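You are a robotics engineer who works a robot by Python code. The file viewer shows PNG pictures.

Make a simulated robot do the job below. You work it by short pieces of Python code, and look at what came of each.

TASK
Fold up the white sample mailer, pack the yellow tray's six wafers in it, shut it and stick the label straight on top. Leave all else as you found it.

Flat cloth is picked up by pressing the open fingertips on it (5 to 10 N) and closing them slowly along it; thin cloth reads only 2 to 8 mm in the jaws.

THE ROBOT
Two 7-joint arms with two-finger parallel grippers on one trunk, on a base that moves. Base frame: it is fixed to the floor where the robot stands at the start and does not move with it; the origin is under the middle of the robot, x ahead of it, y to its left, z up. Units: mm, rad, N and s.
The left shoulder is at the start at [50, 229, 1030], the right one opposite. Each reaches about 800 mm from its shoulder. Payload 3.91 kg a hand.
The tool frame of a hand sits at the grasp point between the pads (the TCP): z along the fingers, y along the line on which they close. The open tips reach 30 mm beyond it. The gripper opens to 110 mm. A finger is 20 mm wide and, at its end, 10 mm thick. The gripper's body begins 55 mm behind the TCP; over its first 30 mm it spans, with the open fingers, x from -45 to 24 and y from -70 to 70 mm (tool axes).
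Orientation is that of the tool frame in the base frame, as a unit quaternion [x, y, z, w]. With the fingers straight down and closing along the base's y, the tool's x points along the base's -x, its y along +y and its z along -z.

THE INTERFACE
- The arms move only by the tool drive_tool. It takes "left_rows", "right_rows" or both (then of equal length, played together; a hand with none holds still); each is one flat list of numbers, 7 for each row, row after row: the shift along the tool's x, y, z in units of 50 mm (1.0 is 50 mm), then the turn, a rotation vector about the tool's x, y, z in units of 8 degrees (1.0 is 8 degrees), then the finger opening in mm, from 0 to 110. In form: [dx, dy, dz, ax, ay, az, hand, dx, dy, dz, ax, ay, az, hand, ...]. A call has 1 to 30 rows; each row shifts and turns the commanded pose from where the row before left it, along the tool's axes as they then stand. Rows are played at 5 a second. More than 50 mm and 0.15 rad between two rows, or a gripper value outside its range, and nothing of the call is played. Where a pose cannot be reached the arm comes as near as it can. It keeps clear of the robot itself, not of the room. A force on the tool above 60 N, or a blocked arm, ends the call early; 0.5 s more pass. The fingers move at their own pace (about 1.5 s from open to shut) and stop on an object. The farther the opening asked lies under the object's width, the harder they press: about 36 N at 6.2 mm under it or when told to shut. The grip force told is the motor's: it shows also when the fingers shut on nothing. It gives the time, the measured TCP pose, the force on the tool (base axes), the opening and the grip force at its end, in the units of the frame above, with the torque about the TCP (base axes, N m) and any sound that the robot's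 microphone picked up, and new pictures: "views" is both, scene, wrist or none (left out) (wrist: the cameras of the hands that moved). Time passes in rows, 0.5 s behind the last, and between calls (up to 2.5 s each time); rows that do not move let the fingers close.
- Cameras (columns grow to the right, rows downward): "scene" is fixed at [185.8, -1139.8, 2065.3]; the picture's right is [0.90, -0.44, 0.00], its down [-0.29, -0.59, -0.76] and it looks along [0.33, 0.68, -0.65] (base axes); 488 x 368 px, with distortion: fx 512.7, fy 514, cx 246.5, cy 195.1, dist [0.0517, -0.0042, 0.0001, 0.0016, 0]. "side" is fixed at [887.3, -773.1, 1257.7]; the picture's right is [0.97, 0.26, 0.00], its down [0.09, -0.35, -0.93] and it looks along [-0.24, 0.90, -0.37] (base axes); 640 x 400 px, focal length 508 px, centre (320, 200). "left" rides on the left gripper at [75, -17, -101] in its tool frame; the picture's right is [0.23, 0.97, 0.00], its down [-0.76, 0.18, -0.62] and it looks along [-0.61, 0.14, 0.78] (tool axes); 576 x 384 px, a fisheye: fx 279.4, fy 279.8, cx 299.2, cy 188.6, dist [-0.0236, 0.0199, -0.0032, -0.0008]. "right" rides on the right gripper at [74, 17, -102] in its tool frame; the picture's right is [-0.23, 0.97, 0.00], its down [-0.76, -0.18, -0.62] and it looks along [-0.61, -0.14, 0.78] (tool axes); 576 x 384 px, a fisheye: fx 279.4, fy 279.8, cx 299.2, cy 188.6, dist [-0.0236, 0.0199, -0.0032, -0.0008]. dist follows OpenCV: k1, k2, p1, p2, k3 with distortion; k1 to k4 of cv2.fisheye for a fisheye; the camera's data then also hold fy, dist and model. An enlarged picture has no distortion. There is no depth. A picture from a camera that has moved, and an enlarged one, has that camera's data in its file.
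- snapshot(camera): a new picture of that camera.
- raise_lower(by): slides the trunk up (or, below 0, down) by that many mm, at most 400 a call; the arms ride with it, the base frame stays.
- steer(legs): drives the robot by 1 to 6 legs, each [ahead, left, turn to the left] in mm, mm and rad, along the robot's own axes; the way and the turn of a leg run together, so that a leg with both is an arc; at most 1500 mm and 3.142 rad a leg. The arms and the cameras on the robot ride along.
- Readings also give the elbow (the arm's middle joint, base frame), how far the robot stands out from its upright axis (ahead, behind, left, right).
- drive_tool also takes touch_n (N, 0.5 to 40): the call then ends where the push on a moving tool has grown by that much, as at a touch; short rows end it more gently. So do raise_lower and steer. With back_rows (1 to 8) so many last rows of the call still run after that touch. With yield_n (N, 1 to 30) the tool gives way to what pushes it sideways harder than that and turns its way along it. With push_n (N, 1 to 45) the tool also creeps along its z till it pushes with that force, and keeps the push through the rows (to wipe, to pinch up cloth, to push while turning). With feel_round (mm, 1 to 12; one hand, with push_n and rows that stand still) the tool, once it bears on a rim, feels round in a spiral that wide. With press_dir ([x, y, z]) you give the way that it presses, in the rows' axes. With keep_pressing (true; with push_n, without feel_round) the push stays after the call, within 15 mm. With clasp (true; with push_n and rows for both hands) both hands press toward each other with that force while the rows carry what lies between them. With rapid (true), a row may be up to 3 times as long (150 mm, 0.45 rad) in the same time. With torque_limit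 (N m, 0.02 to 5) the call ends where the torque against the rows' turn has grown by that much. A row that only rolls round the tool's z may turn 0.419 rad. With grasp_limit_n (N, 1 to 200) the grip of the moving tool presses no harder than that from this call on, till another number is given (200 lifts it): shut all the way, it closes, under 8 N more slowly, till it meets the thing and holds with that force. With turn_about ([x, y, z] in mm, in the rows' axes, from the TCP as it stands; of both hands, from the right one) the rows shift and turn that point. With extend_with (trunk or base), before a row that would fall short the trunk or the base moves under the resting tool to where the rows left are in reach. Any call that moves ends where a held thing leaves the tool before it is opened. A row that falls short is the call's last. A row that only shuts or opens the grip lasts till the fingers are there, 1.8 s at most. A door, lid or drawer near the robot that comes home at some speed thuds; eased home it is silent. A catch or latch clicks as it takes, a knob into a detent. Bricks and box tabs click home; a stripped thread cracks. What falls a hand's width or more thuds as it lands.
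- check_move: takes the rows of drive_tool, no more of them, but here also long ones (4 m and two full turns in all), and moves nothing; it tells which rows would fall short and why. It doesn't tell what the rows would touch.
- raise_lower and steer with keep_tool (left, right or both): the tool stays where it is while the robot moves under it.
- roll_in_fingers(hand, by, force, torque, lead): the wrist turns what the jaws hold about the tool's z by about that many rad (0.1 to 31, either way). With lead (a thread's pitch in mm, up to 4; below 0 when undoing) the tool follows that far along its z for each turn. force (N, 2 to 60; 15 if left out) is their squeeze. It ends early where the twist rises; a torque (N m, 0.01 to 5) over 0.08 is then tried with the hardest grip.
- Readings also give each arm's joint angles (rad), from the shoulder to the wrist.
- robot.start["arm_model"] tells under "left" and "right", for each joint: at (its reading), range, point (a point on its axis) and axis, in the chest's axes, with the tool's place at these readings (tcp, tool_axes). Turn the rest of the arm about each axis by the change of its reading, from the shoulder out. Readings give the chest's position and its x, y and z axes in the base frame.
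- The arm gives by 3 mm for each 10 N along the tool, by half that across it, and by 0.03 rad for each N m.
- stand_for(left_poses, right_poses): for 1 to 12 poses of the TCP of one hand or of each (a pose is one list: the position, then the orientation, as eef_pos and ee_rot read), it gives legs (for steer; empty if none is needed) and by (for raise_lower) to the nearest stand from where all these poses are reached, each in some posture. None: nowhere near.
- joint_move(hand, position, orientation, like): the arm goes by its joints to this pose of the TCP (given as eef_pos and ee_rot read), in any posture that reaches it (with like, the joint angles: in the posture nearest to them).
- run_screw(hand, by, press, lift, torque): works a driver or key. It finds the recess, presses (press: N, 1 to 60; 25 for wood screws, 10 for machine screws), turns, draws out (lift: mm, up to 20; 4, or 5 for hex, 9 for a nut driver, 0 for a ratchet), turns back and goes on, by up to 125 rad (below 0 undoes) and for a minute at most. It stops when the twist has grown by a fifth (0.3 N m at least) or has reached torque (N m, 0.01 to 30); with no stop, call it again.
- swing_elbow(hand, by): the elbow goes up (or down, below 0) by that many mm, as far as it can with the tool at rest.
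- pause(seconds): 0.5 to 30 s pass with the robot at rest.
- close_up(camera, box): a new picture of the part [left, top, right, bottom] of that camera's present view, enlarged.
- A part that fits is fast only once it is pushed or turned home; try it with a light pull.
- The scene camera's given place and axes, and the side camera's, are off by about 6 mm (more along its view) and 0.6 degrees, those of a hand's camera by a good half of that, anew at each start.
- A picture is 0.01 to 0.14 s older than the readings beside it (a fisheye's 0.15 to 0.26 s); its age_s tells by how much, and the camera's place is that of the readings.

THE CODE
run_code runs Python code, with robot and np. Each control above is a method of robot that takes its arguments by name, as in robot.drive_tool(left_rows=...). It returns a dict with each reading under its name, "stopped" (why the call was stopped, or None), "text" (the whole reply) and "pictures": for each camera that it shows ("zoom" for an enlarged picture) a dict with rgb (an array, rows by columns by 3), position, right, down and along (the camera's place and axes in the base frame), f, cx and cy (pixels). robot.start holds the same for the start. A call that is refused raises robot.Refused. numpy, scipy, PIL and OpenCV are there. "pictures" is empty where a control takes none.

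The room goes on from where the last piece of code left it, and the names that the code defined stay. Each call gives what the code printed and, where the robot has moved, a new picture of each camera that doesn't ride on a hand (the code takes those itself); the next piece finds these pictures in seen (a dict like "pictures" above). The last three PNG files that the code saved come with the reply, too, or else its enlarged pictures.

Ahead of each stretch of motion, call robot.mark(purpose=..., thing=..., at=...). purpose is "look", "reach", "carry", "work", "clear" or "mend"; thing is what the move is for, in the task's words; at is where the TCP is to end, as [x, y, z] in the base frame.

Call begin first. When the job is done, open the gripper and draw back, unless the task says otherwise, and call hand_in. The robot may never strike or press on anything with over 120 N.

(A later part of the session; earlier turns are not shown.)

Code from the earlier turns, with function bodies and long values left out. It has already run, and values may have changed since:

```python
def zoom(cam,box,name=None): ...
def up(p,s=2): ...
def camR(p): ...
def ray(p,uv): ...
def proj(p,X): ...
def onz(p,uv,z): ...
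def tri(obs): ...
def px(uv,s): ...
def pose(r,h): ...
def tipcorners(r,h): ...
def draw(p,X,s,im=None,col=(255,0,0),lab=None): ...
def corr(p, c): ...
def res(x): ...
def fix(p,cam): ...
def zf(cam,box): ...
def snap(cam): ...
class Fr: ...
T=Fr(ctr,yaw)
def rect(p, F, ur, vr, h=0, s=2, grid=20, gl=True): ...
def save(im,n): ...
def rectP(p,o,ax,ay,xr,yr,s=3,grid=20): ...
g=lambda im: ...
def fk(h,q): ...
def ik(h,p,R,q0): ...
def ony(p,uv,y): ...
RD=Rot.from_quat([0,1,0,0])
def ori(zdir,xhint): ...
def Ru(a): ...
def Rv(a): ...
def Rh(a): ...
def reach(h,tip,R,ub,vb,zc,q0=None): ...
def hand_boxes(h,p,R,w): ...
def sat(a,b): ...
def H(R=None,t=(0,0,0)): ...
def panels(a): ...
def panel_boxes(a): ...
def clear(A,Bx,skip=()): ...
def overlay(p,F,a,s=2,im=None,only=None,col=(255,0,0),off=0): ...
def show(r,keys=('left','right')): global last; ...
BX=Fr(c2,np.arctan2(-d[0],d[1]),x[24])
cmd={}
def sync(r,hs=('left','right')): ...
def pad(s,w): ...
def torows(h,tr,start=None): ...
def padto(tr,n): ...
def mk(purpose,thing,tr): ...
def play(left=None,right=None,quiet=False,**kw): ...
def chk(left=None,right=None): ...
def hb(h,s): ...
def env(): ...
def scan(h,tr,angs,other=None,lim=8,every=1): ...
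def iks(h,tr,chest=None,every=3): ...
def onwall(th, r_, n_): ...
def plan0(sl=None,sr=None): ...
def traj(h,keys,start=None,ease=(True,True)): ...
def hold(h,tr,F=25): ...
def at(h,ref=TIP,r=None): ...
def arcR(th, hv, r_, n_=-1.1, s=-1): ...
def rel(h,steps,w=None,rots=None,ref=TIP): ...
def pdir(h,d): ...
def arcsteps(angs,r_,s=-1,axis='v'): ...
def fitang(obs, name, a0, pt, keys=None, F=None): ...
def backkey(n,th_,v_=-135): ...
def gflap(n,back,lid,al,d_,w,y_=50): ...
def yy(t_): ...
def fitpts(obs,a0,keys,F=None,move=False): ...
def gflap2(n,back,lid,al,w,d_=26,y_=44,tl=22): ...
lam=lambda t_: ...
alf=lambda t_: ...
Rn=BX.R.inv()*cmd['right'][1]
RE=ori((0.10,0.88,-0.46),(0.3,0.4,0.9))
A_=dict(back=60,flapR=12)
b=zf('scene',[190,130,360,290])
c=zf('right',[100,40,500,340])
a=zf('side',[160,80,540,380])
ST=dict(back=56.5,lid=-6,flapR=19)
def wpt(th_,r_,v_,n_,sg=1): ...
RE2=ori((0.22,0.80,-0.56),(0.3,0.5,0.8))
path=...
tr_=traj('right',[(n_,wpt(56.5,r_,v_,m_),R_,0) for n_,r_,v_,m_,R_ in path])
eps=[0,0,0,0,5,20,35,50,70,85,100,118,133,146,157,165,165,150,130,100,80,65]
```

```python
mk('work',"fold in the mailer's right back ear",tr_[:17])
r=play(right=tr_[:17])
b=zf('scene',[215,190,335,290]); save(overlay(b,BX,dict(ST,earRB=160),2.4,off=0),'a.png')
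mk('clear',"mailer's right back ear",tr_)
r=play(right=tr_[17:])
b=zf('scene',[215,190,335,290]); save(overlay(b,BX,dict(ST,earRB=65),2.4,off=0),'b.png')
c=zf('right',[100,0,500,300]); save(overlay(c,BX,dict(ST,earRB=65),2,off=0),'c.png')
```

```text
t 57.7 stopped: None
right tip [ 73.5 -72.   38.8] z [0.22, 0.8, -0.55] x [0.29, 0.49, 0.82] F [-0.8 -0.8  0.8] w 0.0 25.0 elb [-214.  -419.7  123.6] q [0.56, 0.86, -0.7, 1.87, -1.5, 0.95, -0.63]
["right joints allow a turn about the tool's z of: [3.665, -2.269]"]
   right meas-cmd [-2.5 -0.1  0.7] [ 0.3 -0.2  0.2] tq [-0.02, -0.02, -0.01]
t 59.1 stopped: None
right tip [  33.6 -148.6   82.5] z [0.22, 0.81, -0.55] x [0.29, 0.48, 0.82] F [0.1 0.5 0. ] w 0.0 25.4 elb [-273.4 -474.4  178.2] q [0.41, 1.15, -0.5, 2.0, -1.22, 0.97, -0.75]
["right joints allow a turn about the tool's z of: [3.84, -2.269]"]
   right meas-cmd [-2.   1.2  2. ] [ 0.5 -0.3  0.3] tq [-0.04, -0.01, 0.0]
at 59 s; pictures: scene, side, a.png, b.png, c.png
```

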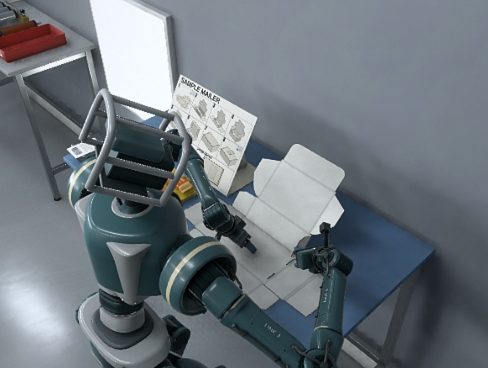

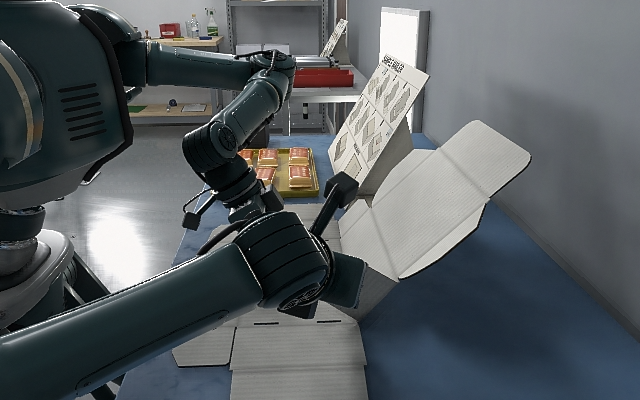

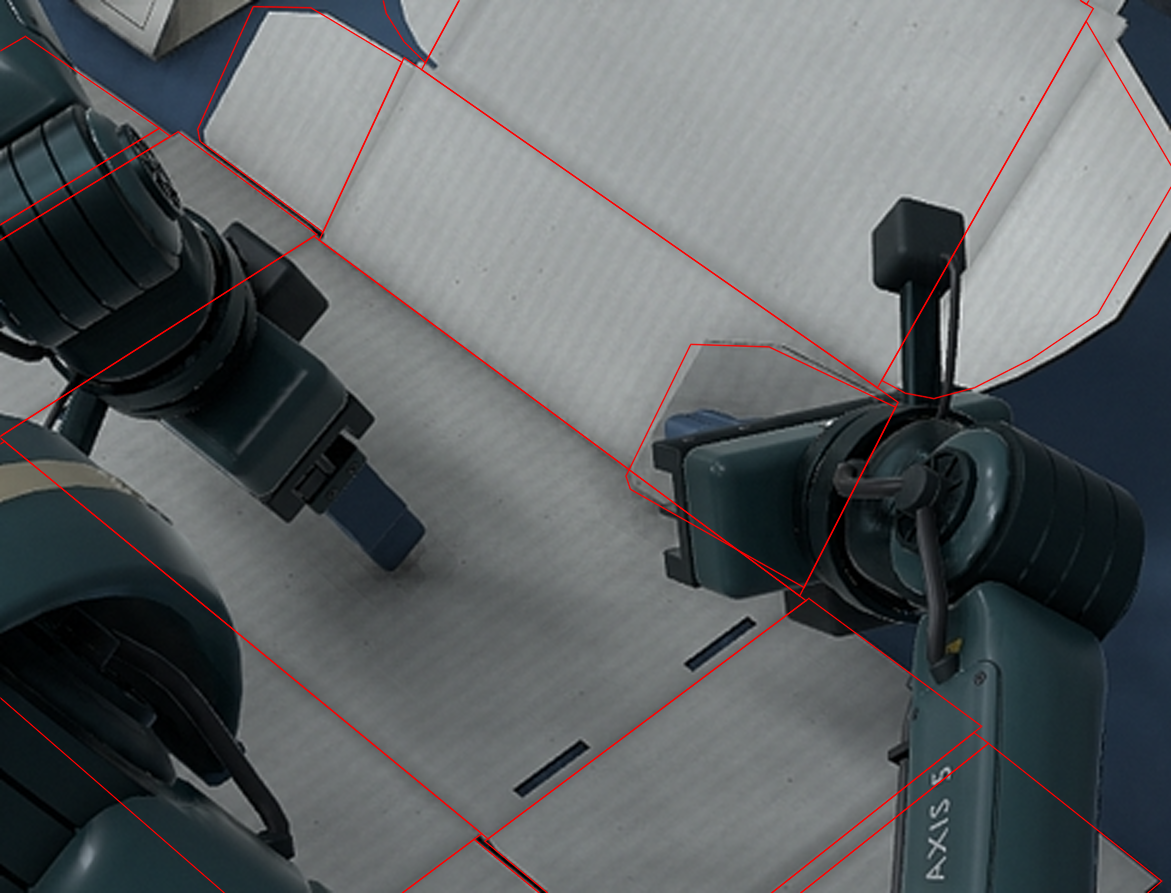

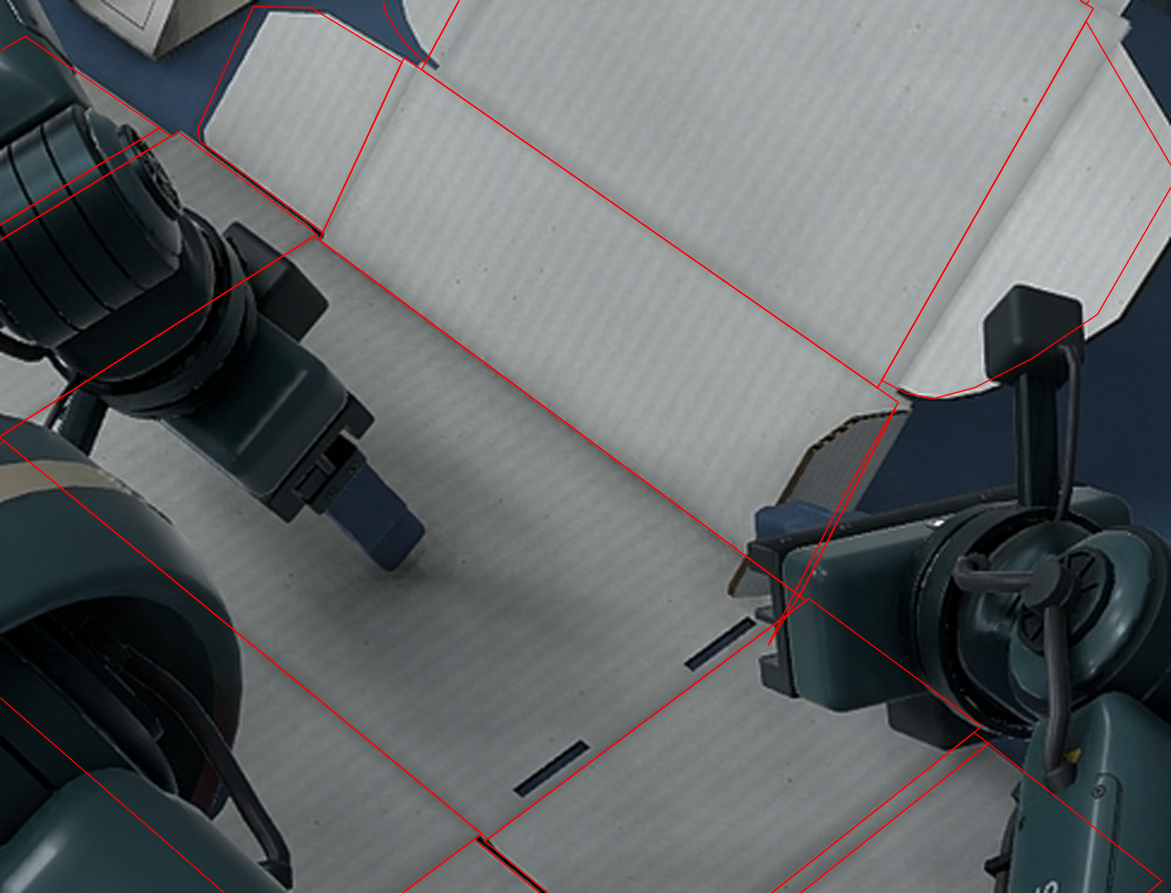

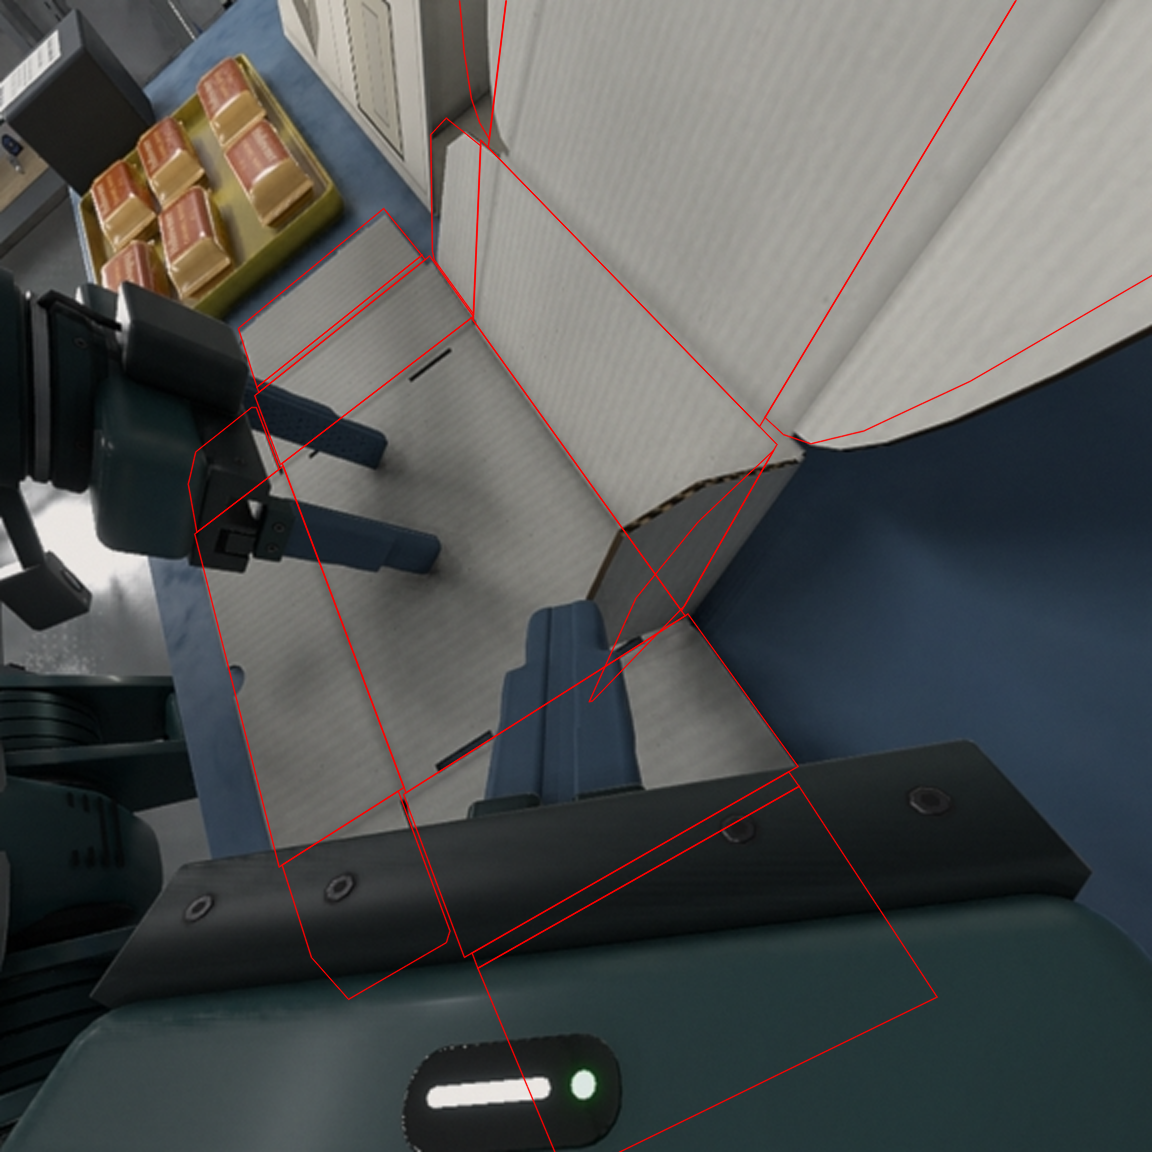

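```python
xx=fitpts([(b,2.4,(269,12),'earLB',(73.5,-61,0)),(b,2.4,(322,15),'earLB',(48.5,-74,0)),(b,2.4,(1128,24),'lid',(151,-115.5,0)),(b,2.4,(811,450),'earRB',(73.5,61,0)),(b,2.4,(730,588),'earRB',(73.5,7,0)),(c,2,(623,530),'earRB',(73.5,61,0)),(c,2,(706,484),'earRB',(48.5,74,0)),(c,2,(803,456),'back',(79,-123.5,0)),(c,2,(449,146),'earLB',(73.5,-61,0))],dict(back=52,lid=-6,earRB=90),['back','lid','earRB'])
ST.update(back=xx[0],lid=xx[1],earRB=xx[2])
```

```text
{'back': 49.1, 'lid': -5.0, 'earRB': 79.1} [-1.7 -1.6  1.3 -2.1  0.4 -0.7  2.9  0.3  3.3  0.  -0.1 -0.9 -2.3 -4.7 -2.7 -6.5 -2.9 -4.3]
at 59 s; pictures: none, as the robot has not moved
```

```python
ST.update(back=50,lid=-6,earRB=80)
def unpress(h,d=7.):
    p,R=pose(last,h); cmd[h]=(p-np.array([0,0,d]),R,cmd[h][2])
unpress('left'); sync(last,['right'])
RF=Rv(-3.3)*Rh(-90)*RD; PF=pad(-1,80)
print(np.round(RF.as_matrix(),2).tolist())
tl_=traj('left',[(3,(-10,33,14),Rv(-26)*RD,80),(6,(45,72,5),RD,70)])
tr_=traj('right',[(6,(-45,-140,70),Ru(35)*Rh(-90)*RD,45),(5,(-158,-88,20),RF,80,PF),(3,(-160,-82,2),RF,80,PF)])
scan('right',tr_,ST,other=tl_); scan('left',tl_,ST,other=tr_); chk(tl_,tr_)
```

```text
[[-0.0, 1.0, 0.06], [1.0, 0.0, -0.0], [-0.0, 0.06, -1.0]]
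12 [(5.8, 'f-', 'front')]
13 [(3.5, 'f-', 'front'), (5.0, 'f-', 'table'), (6.6, 'f+', 'front'), (6.7, 'f+', 'base')]
0 [(-1.6, 'f+', 'base'), (-1.6, 'f-', 'base'), (2.0, 'f+', 'table'), (2.0, 'f-', 'table')]
1 [(5.8, 'f+', 'base'), (5.8, 'f-', 'base')]
5 [(7.5, 'f+', 'base'), (7.5, 'f-', 'base')]
6 [(6.1, 'f+', 'base'), (6.1, 'f-', 'base')]
7 [(5.1, 'f+', 'base'), (5.1, 'f-', 'base')]
8 [(5.0, 'f+', 'base'), (5.0, 'f-', 'base')]
every row is in reach
at 59 s; pictures: scene, side
```

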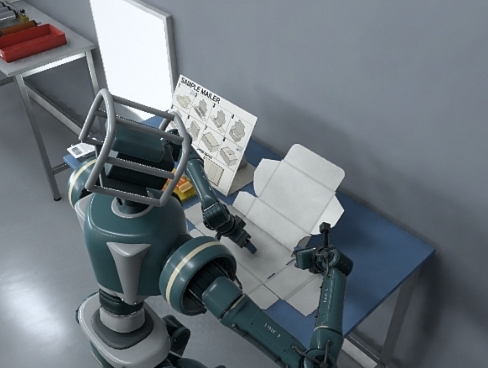

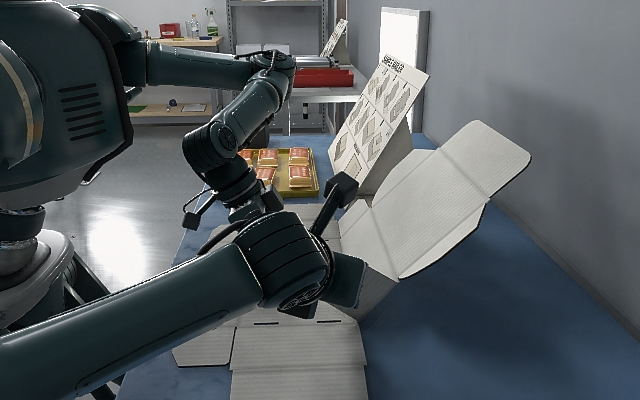

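```python
tl_=traj('left',[(2,(-11,32,12),Rv(-28)*RD,80),(7,(45,72,7),RD,70)])
mk('reach',"mailer's front wall",tr_)
r=play(tl_,tr_); print(at('right',PF))
sync(r,['left'])
hh=at('left')[2]
t2_=padto(rel('left',[(0,0,-(hh-1)/2)]*2),5)
mk('work','hold the mailer base down',t2_)
r=hold('left',t2_,25)
a=zf('right',[100,60,360,280]); save(overlay(a,BX,ST,1.5,off=1.5),'a.png')
b=zf('left',[100,20,500,300]); save(overlay(b,BX,ST,1.5,off=1.5),'b.png')
```

```text
t 62.8 stopped: None
left tip [45.8 73.2  0. ] z [-0.02, 0.0, -1.0] x [-1.0, -0.0, 0.02] F [-1.2 -0.5  0.3] w 69.6 0.1 elb [-46.8 358.  256.5] q [1.44, 0.37, -1.65, 1.67, -1.68, 1.47, -1.84]
right tip [-119.9  -82.9    3.2] z [0.05, -0.0, -1.0] x [-0.0, 1.0, -0.0] F [-1.  -0.3 -0.2] w 79.8 0.1 elb [-126.7 -372.6  164.5] q [1.0, 0.67, -1.34, 2.43, -2.02, 1.81, 0.07]
["left joints allow a turn about the tool's z of: [1.047, -4.887]", "right joints allow a turn about the tool's z of: [2.967, -3.142]"]
   left meas-cmd [ 1.4  1.1 -7. ] [0.1 1.1 0. ] tq [-0.03, -0.0, -0.02]
   right meas-cmd [ 0.3 -0.7 -1. ] [-0.2  0.3  0. ] tq [0.01, 0.01, 0.02]
[-159.8  -82.9    1.2]
t 64.0 stopped: None
left tip [45.8 73.1 -0.4] z [-0.01, -0.0, -1.0] x [-1.0, -0.0, 0.01] F [-4.4  4.7 25. ] w 69.5 0.1 elb [-46.7 357.2 253.8] q [1.44, 0.37, -1.65, 1.67, -1.69, 1.46, -1.84]
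["left joints allow a turn about the tool's z of: [1.047, -4.887]"]
   left meas-cmd [0. 0. 0.] [0. 0. 0.] tq [0.05, -0.02, -0.01]
at 64 s; pictures: scene, side, a.png, b.png
```

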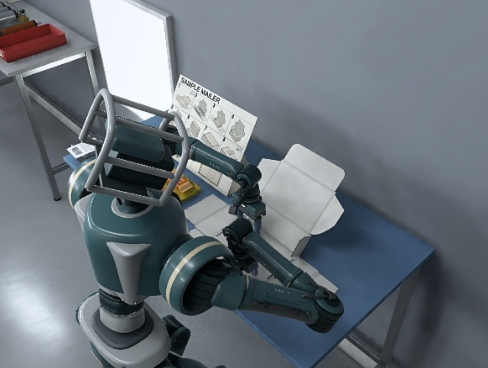

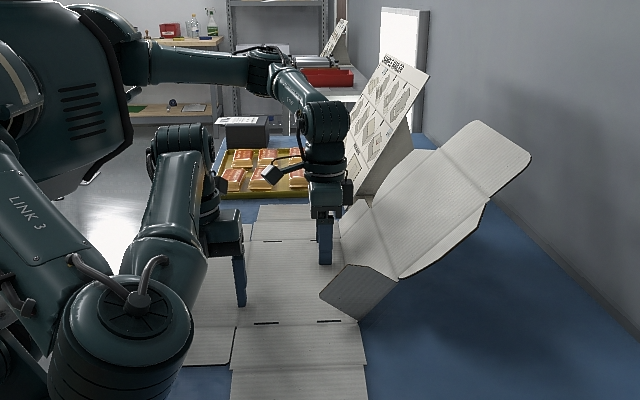

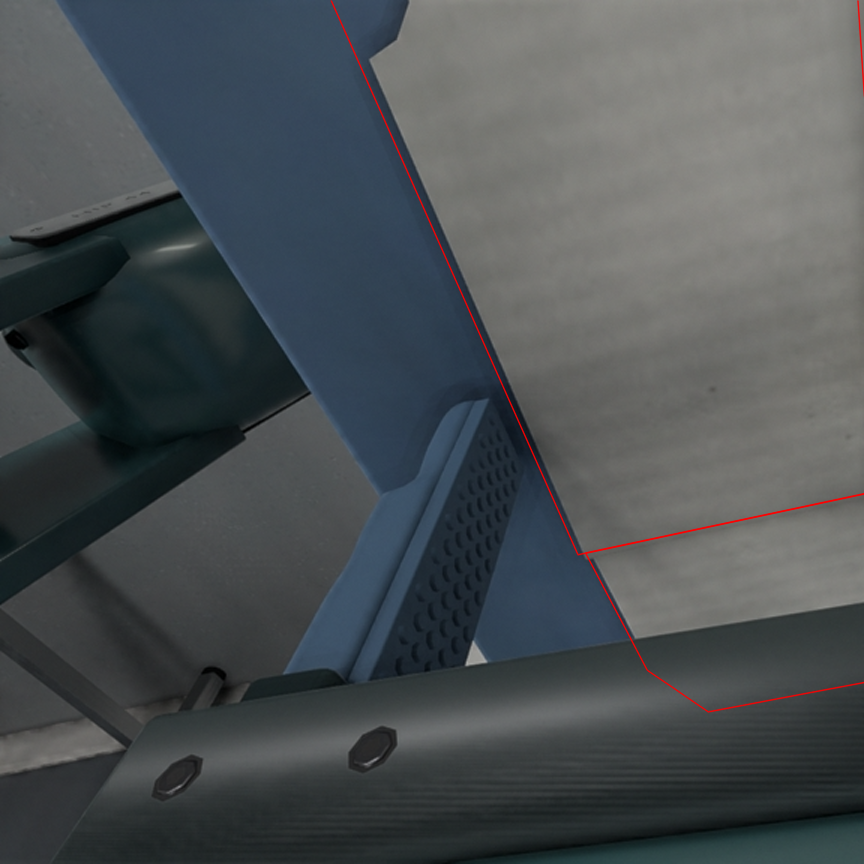

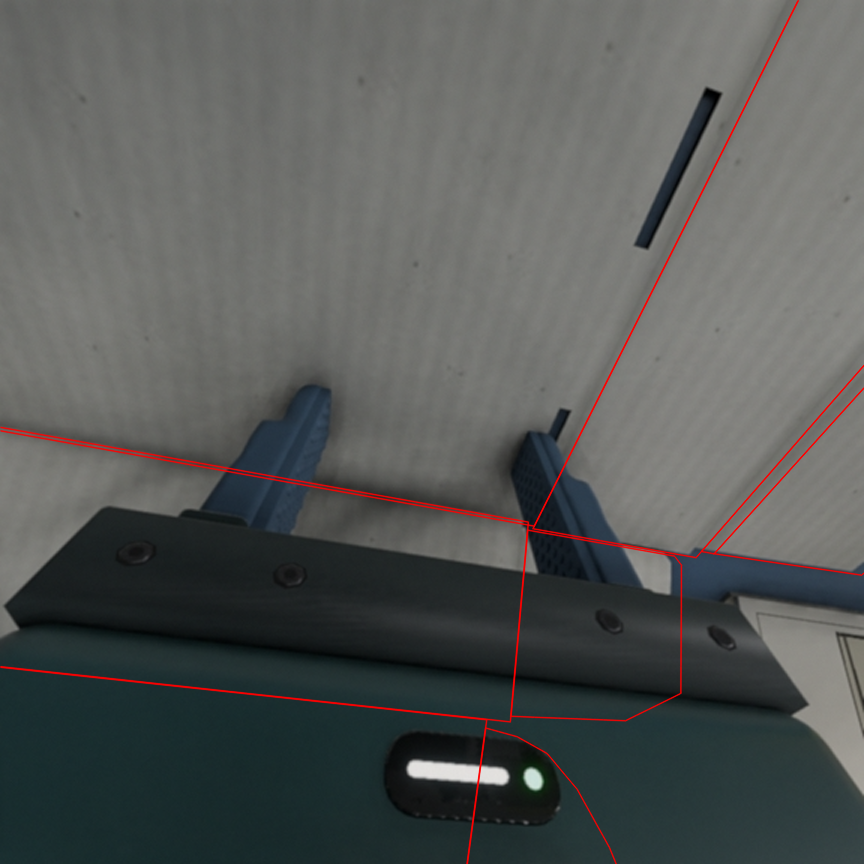

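```python
h0=at('right',PF)[2]
tr_=padto(rel('right',[(0.7,0,(-2.3-h0)/2)]*2),3)
mk('reach',"mailer's front wall",tr_)
r=play(right=tr_,quiet=True); print(at('right',PF))
LIFT=[0,0.7,2,4,7,10.5,14.5,19,23.5,28,32.5,37,41.5,46,50,53,55]
tr_=rel('right',[(2,0,0),(0.5,0,0),(0,0,0),(0,0,0)]+arcsteps(LIFT,79,-1,'u')+[(0,0,0)])
mk('work',"fold up the mailer's front wall",tr_)
r=play(right=tr_,push_n=7,press_dir=pdir('right',(np.cos(.26),0,-np.sin(.26))))
p_=at('right',PF); print(p_,'r',np.hypot(p_[0]+77.5,p_[2]+1.5),'ang',np.degrees(np.arctan2(p_[2]+1.5,-77.5-p_[0])))
a=zf('right',[100,60,360,280]); save(overlay(a,BX,dict(ST,front=55),1.5,off=1.5),'a.png')
b=zf('left',[100,0,500,280]); save(overlay(b,BX,dict(ST,front=55),1.5,off=1.5),'b.png')
```

```text
t 65.4 stopped: None
["right joints allow a turn about the tool's z of: [2.967, -3.142]"]
   right meas-cmd [ 0.3  0.1 -0.1] [-0.2  0.2  0. ] tq [0.03, 0.01, 0.0]
[-158.4  -82.1   -1.3]
t 69.9 stopped: None
right tip [-52.6 -83.2  56.8] z [0.05, -0.0, -1.0] x [-0.0, 1.0, -0.0] F [-1.   0.3  0. ] w 79.8 0.1 elb [-104.  -369.4  207.4] q [1.19, 0.66, -1.25, 2.24, -1.81, 1.82, -0.07]
["right joints allow a turn about the tool's z of: [3.142, -2.967]"]
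   right meas-cmd [0. 0. 0.] [0. 0. 0.] tq [-0.02, 0.02, -0.01]
[-92.6 -83.3  54.6] r 58.08933383331036 ang 74.94263594475373
at 70 s; pictures: scene, side, a.png, b.png
```

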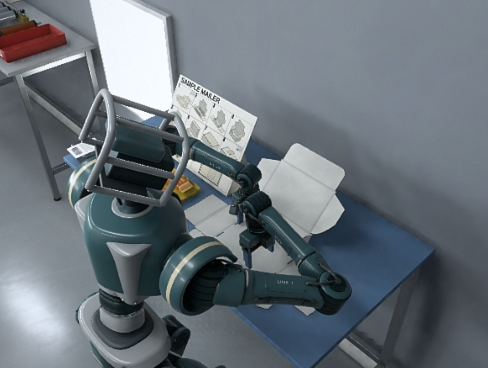

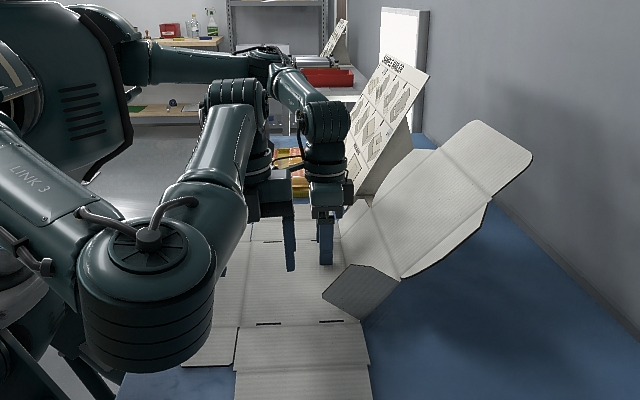

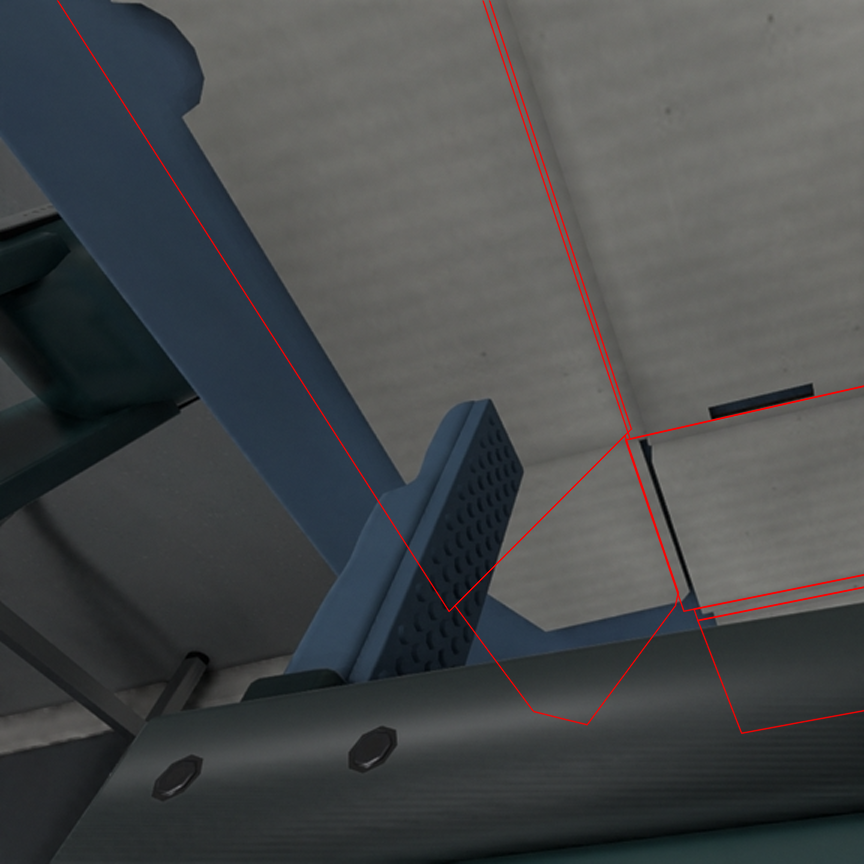

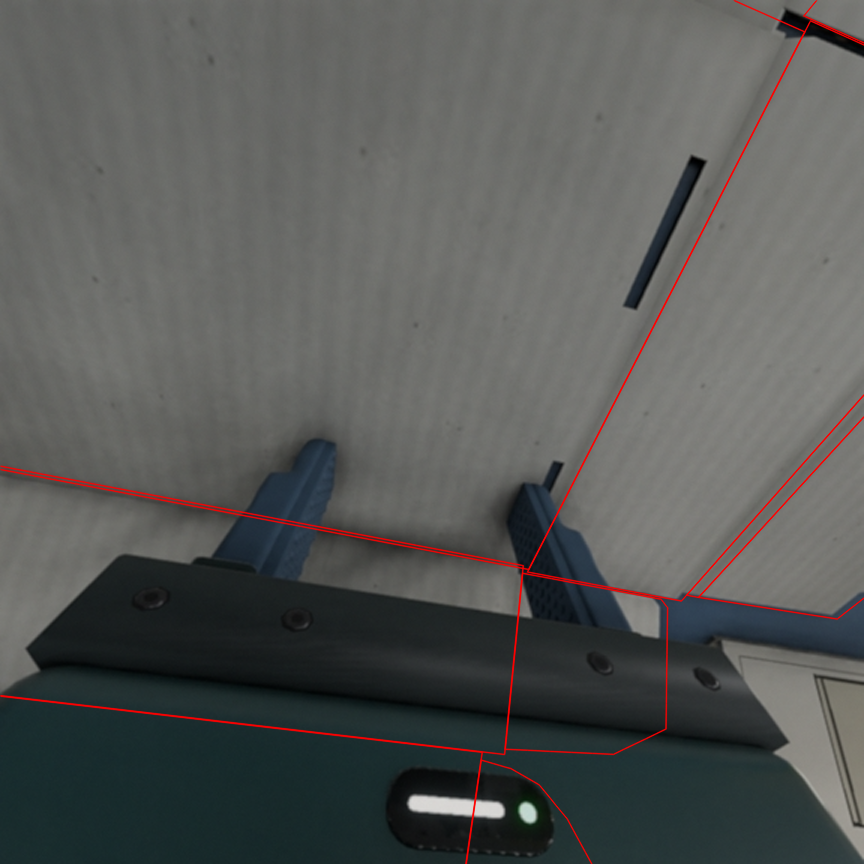

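```python
a=zf('right',[100,0,500,260]); b=zf('left',[60,0,560,260]); c=zf('side',[170,215,420,400])
save(overlay(a,BX,ST,2,off=1.5),'a.png'); save(overlay(b,BX,ST,2,off=1.5),'b.png'); save(overlay(c,BX,ST,2.2,off=1.5),'c.png')
```

```text
at 70 s; pictures: a.png, b.png, c.png
```

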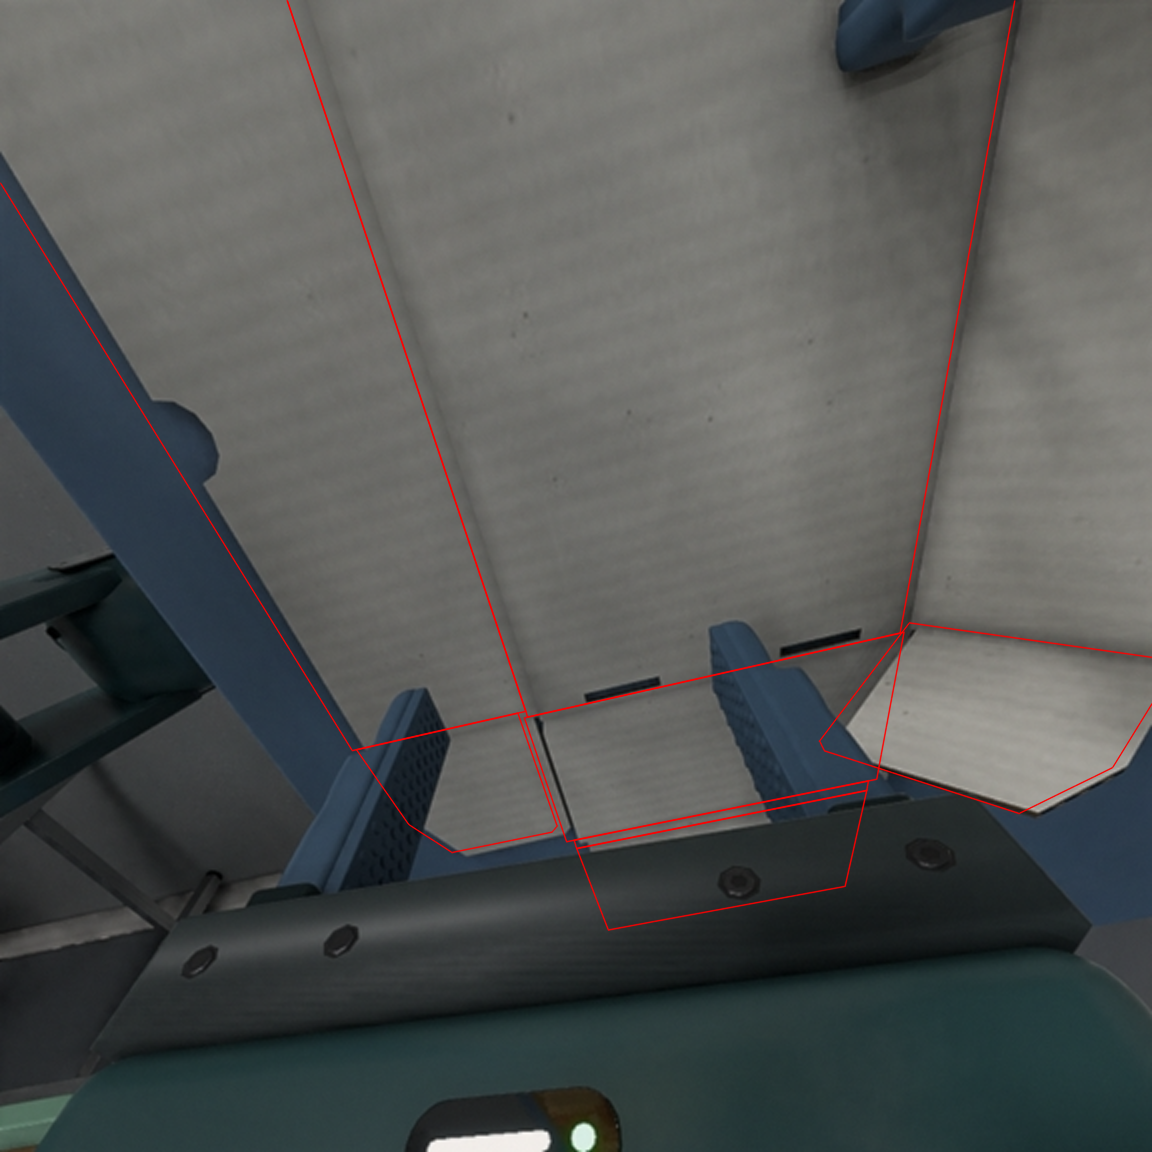

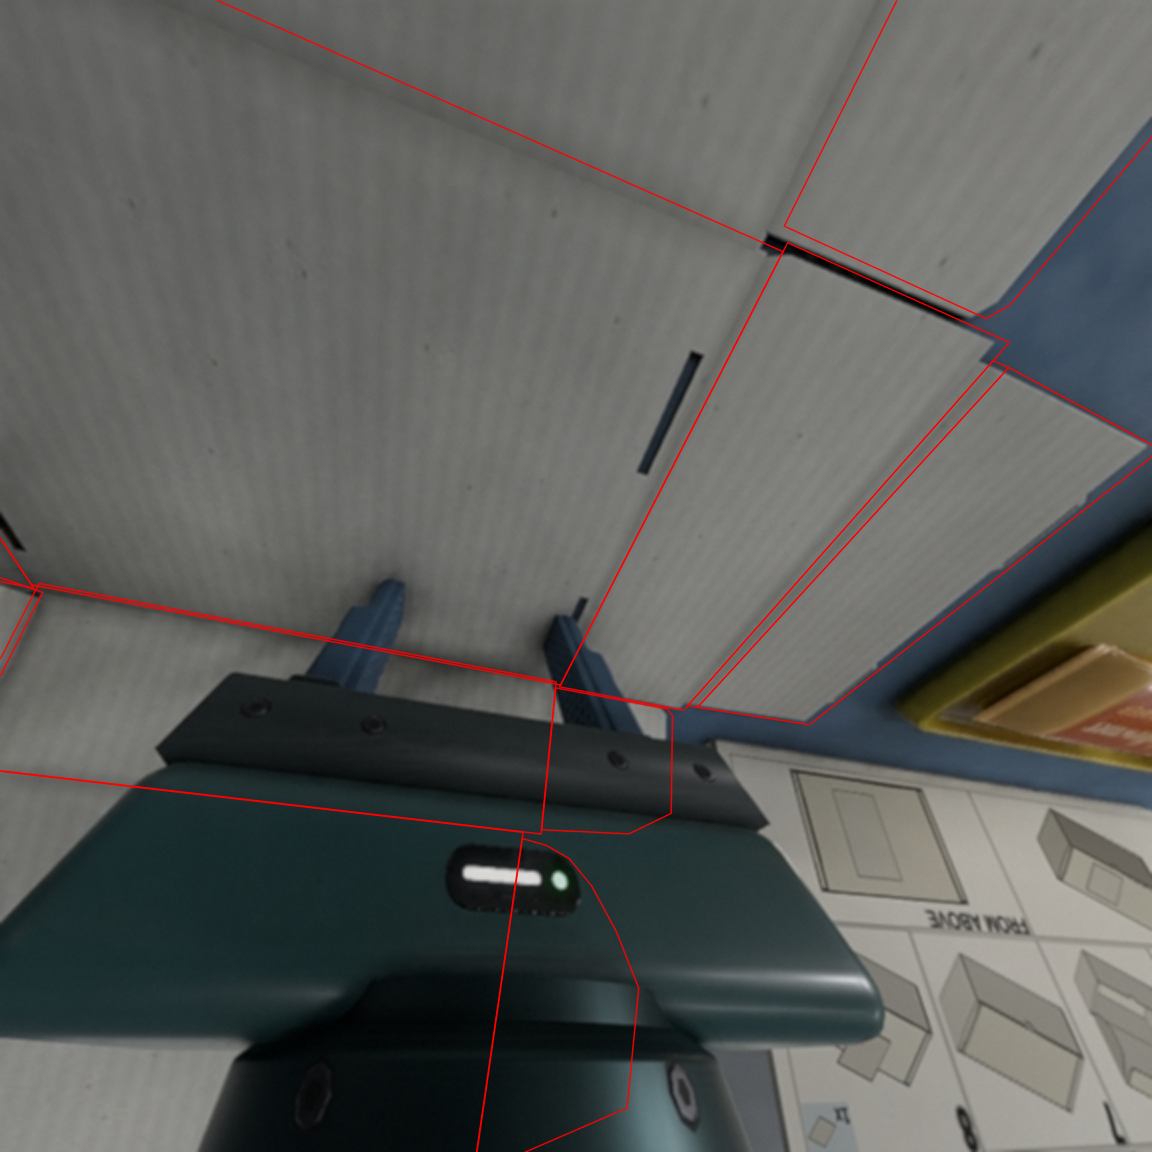

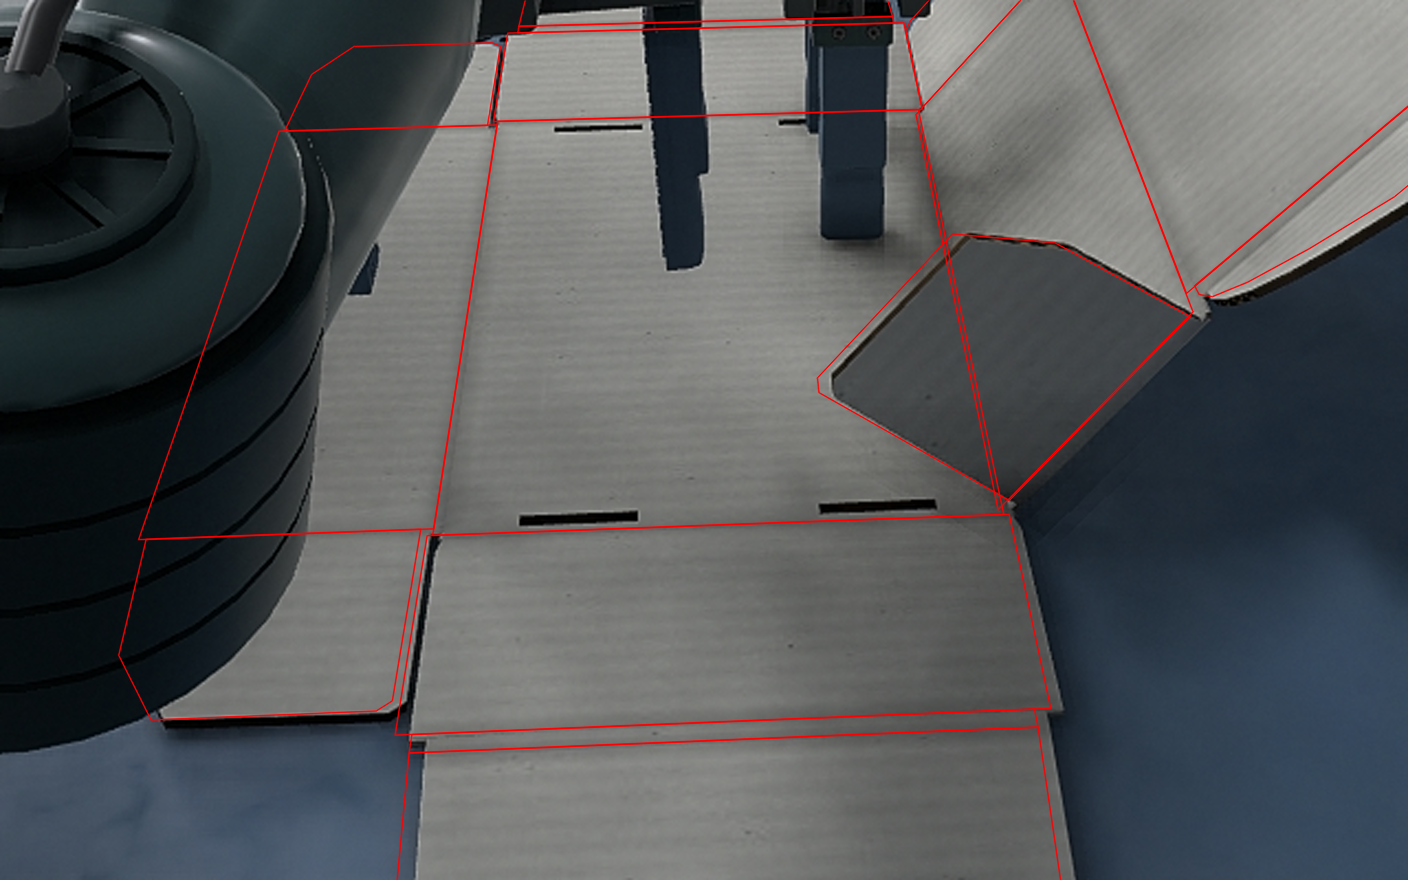

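```python
def refit(obs,a0,keys=()):
    global BX
    x_=fitpts(obs,a0,list(keys),move=True)
    BX=Fr(BX.w([x_[-3],x_[-2],0]),BX.yaw+np.radians(x_[-1]),BX.o[2]); print('BX in T',T.l(BX.o),round(np.degrees(BX.yaw-T.yaw),2))
    return dict(zip(keys,x_))
refit([(c,2.2,(578,517),'base',(-41,-120,1.5)),(c,2.2,(878,506),'base',(41,-120,1.5)),(c,2.2,(598,128),'base',(-41,120,1.5)),(c,2.2,(410,741),'base',(-79,-206,1.5)),(c,2.2,(1062,711),'base',(79,-206,1.5)),(a,2,(622,689),'base',(-41,-120,1.5)),(a,2,(820,643),'base',(41,-120,1.5)),(a,2,(203,485),'base',(-156,-11,1.5)),(a,2,(151,401),'base',(-156,11,1.5)),(b,2,(670,413),'base',(-41,120,1.5))],ST)
sync(last,['right'])
RF=Rv(-2.9)*Rh(-90)*RD
tr_=traj('right',[(4,(-150,-80,22),RF,80,PF),(3,(-160,-78,1),RF,80,PF)])
mk('mend',"mailer's front wall",tr_)
r=play(right=tr_,quiet=True); print(at('right',PF))
tr_=rel('right',[(0.3,0,-2)]*5)
r=play(right=tr_,touch_n=2.5,quiet=True); print(at('right',PF),BX.R.inv().apply(r['right_contact_force']))
```

```text
{'du': 1.9, 'dv': -3.3, 'dyaw': 0.8} [ 1.6  3.1  1.8  2.  -0.6  1.2  1.3  2.5  4.1  1.  -2.   0.8 -1.5  0.  -4.1 -1.2 -4.2 -1.  -1.5  0.2]
BX in T [ 0.7 -2.1  0.6] 0.68
t 71.6 stopped: None
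["right joints allow a turn about the tool's z of: [2.967, -3.142]"]
   right meas-cmd [0.4 0.1 0.7] [-0.1  0.  -0.4] tq [0.0, -0.02, 0.02]
[-159.6  -77.7    1.7]
t 72.8 stopped: stopped in row 4 (right hand): the force on the tool changed by as much as was asked; the commanded pose now lies on the row's line, as far along as the tool got
["right joints allow a turn about the tool's z of: [2.967, -3.142]", "stopped in row 4 (right hand): the force on the tool changed by as much as was asked; the commanded pose now lies on the row's line, as far along as the tool got"]
   right meas-cmd [0. 0. 0.] [0. 0. 0.] tq [-0.04, 0.03, 0.02]
[-158.6  -77.1   -2. ] [-0.  -0.7  1.8]
at 73 s; pictures: scene, side
```

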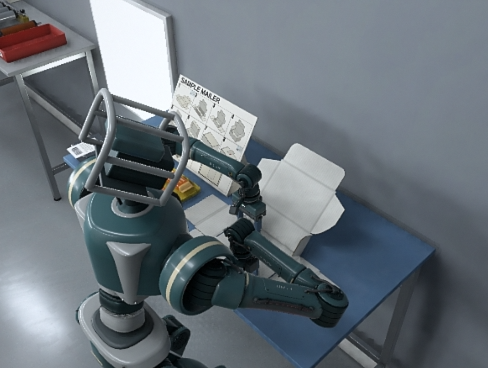

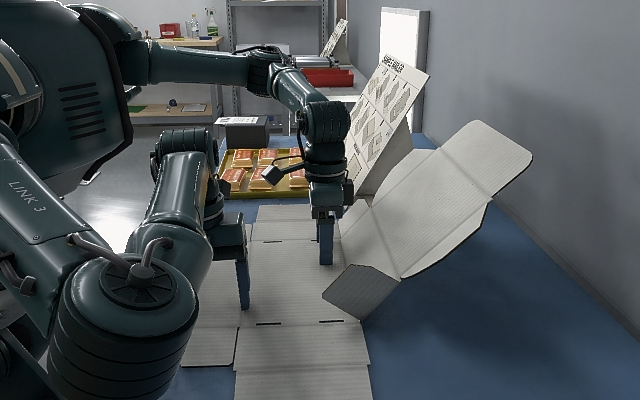

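```python
tr_=rel('right',[(1.5,0,-0.5),(0.5,0,-0.3),(0,0,0),(0,0,0),(0,0,0),(0,0,1),(0,0,2),(.1,0,3),(.3,0,4),(.6,0,4),(.8,0,4),(.7,0,3),(0,0,0)])
mk('work',"fold up the mailer's front wall",tr_)
r=play(right=tr_,push_n=8,press_dir=pdir('right',(1,0,0)))
def polar(h,ref,u0=-77.5):
    p_=at(h,ref); print(p_,'r',round(np.hypot(p_[0]-u0,p_[2]+1.5),1),'ang',round(np.degrees(np.arctan2(p_[2]+1.5,u0-p_[0])),1))
polar('right',PF)
a=zf('right',[100,60,360,280]); save(overlay(a,BX,dict(ST,front=14),1.5,off=1.5),'a.png')
```

```text
t 75.8 stopped: None
right tip [-108.   -76.3   19.5] z [0.05, -0.0, -1.0] x [0.0, 1.0, -0.0] F [-0.5  0.2 -0.5] w 79.8 0.1 elb [-113.9 -375.6  192.4] q [1.14, 0.69, -1.39, 2.4, -1.92, 1.75, 0.06]
["right joints allow a turn about the tool's z of: [2.967, -3.142]"]
   right meas-cmd [0. 0. 0.] [0. 0. 0.] tq [0.02, -0.02, -0.04]
[-148.   -76.1   17.5] r 73.0 ang 15.1
at 76 s; pictures: scene, side, a.png
```

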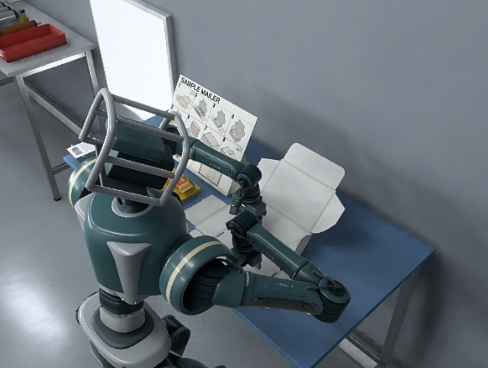

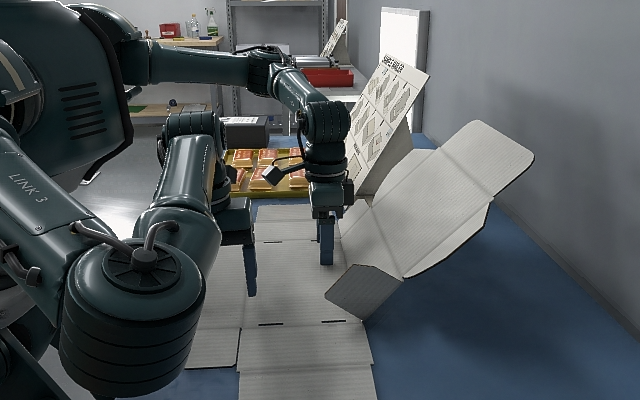

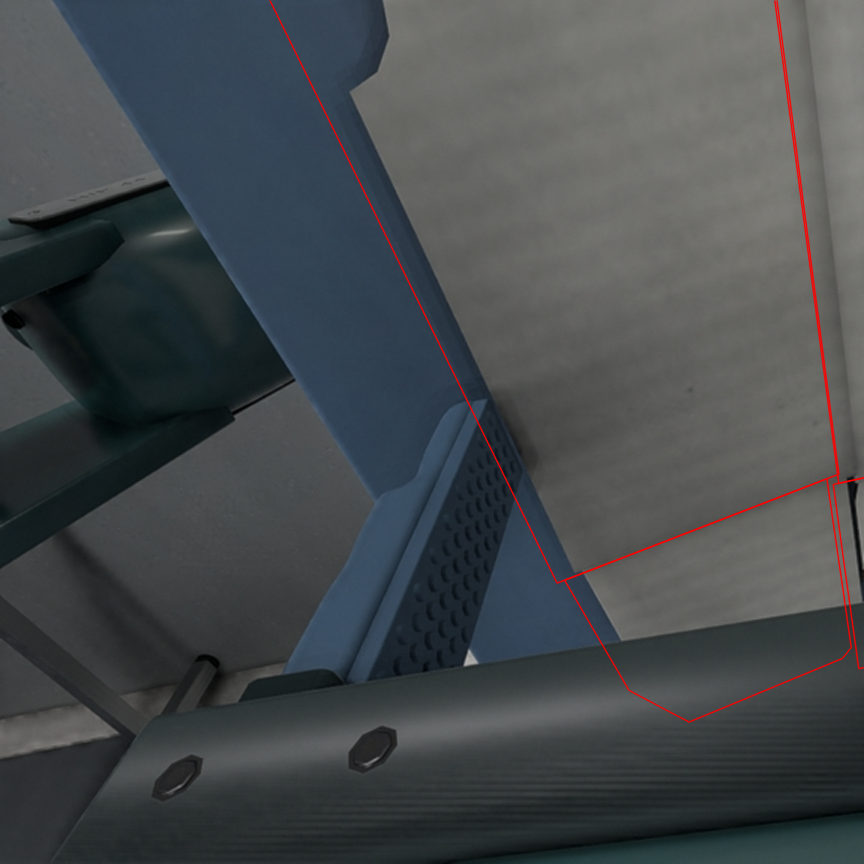

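```python
c=zf('side',[170,215,420,400]); save(overlay(c,BX,ST,2.2,off=1.5),'c.png')
RF=Rv(-2.9)*Rh(-90)*RD
test=traj('right',[(1,(-77.5-79*np.cos(t_),-48,79*np.sin(t_)),RF,80,PF) for t_ in np.radians([0,20,40,55,65])])
for s in test: print(clear(hb('right',s),hb('left',cmd['left']))[:2])
```

```text
[(23.4, 'cam', 'cam'), (40.7, 'arm', 'cam')]
[(18.9, 'cam', 'cam'), (36.2, 'arm', 'cam')]
[(14.2, 'cam', 'cam'), (36.2, 'arm', 'cam')]
[(27.3, 'cam', 'arm'), (27.4, 'cam', 'cam')]
[(33.6, 'cam', 'arm'), (33.7, 'cam', 'cam')]
at 76 s; pictures: c.png
```

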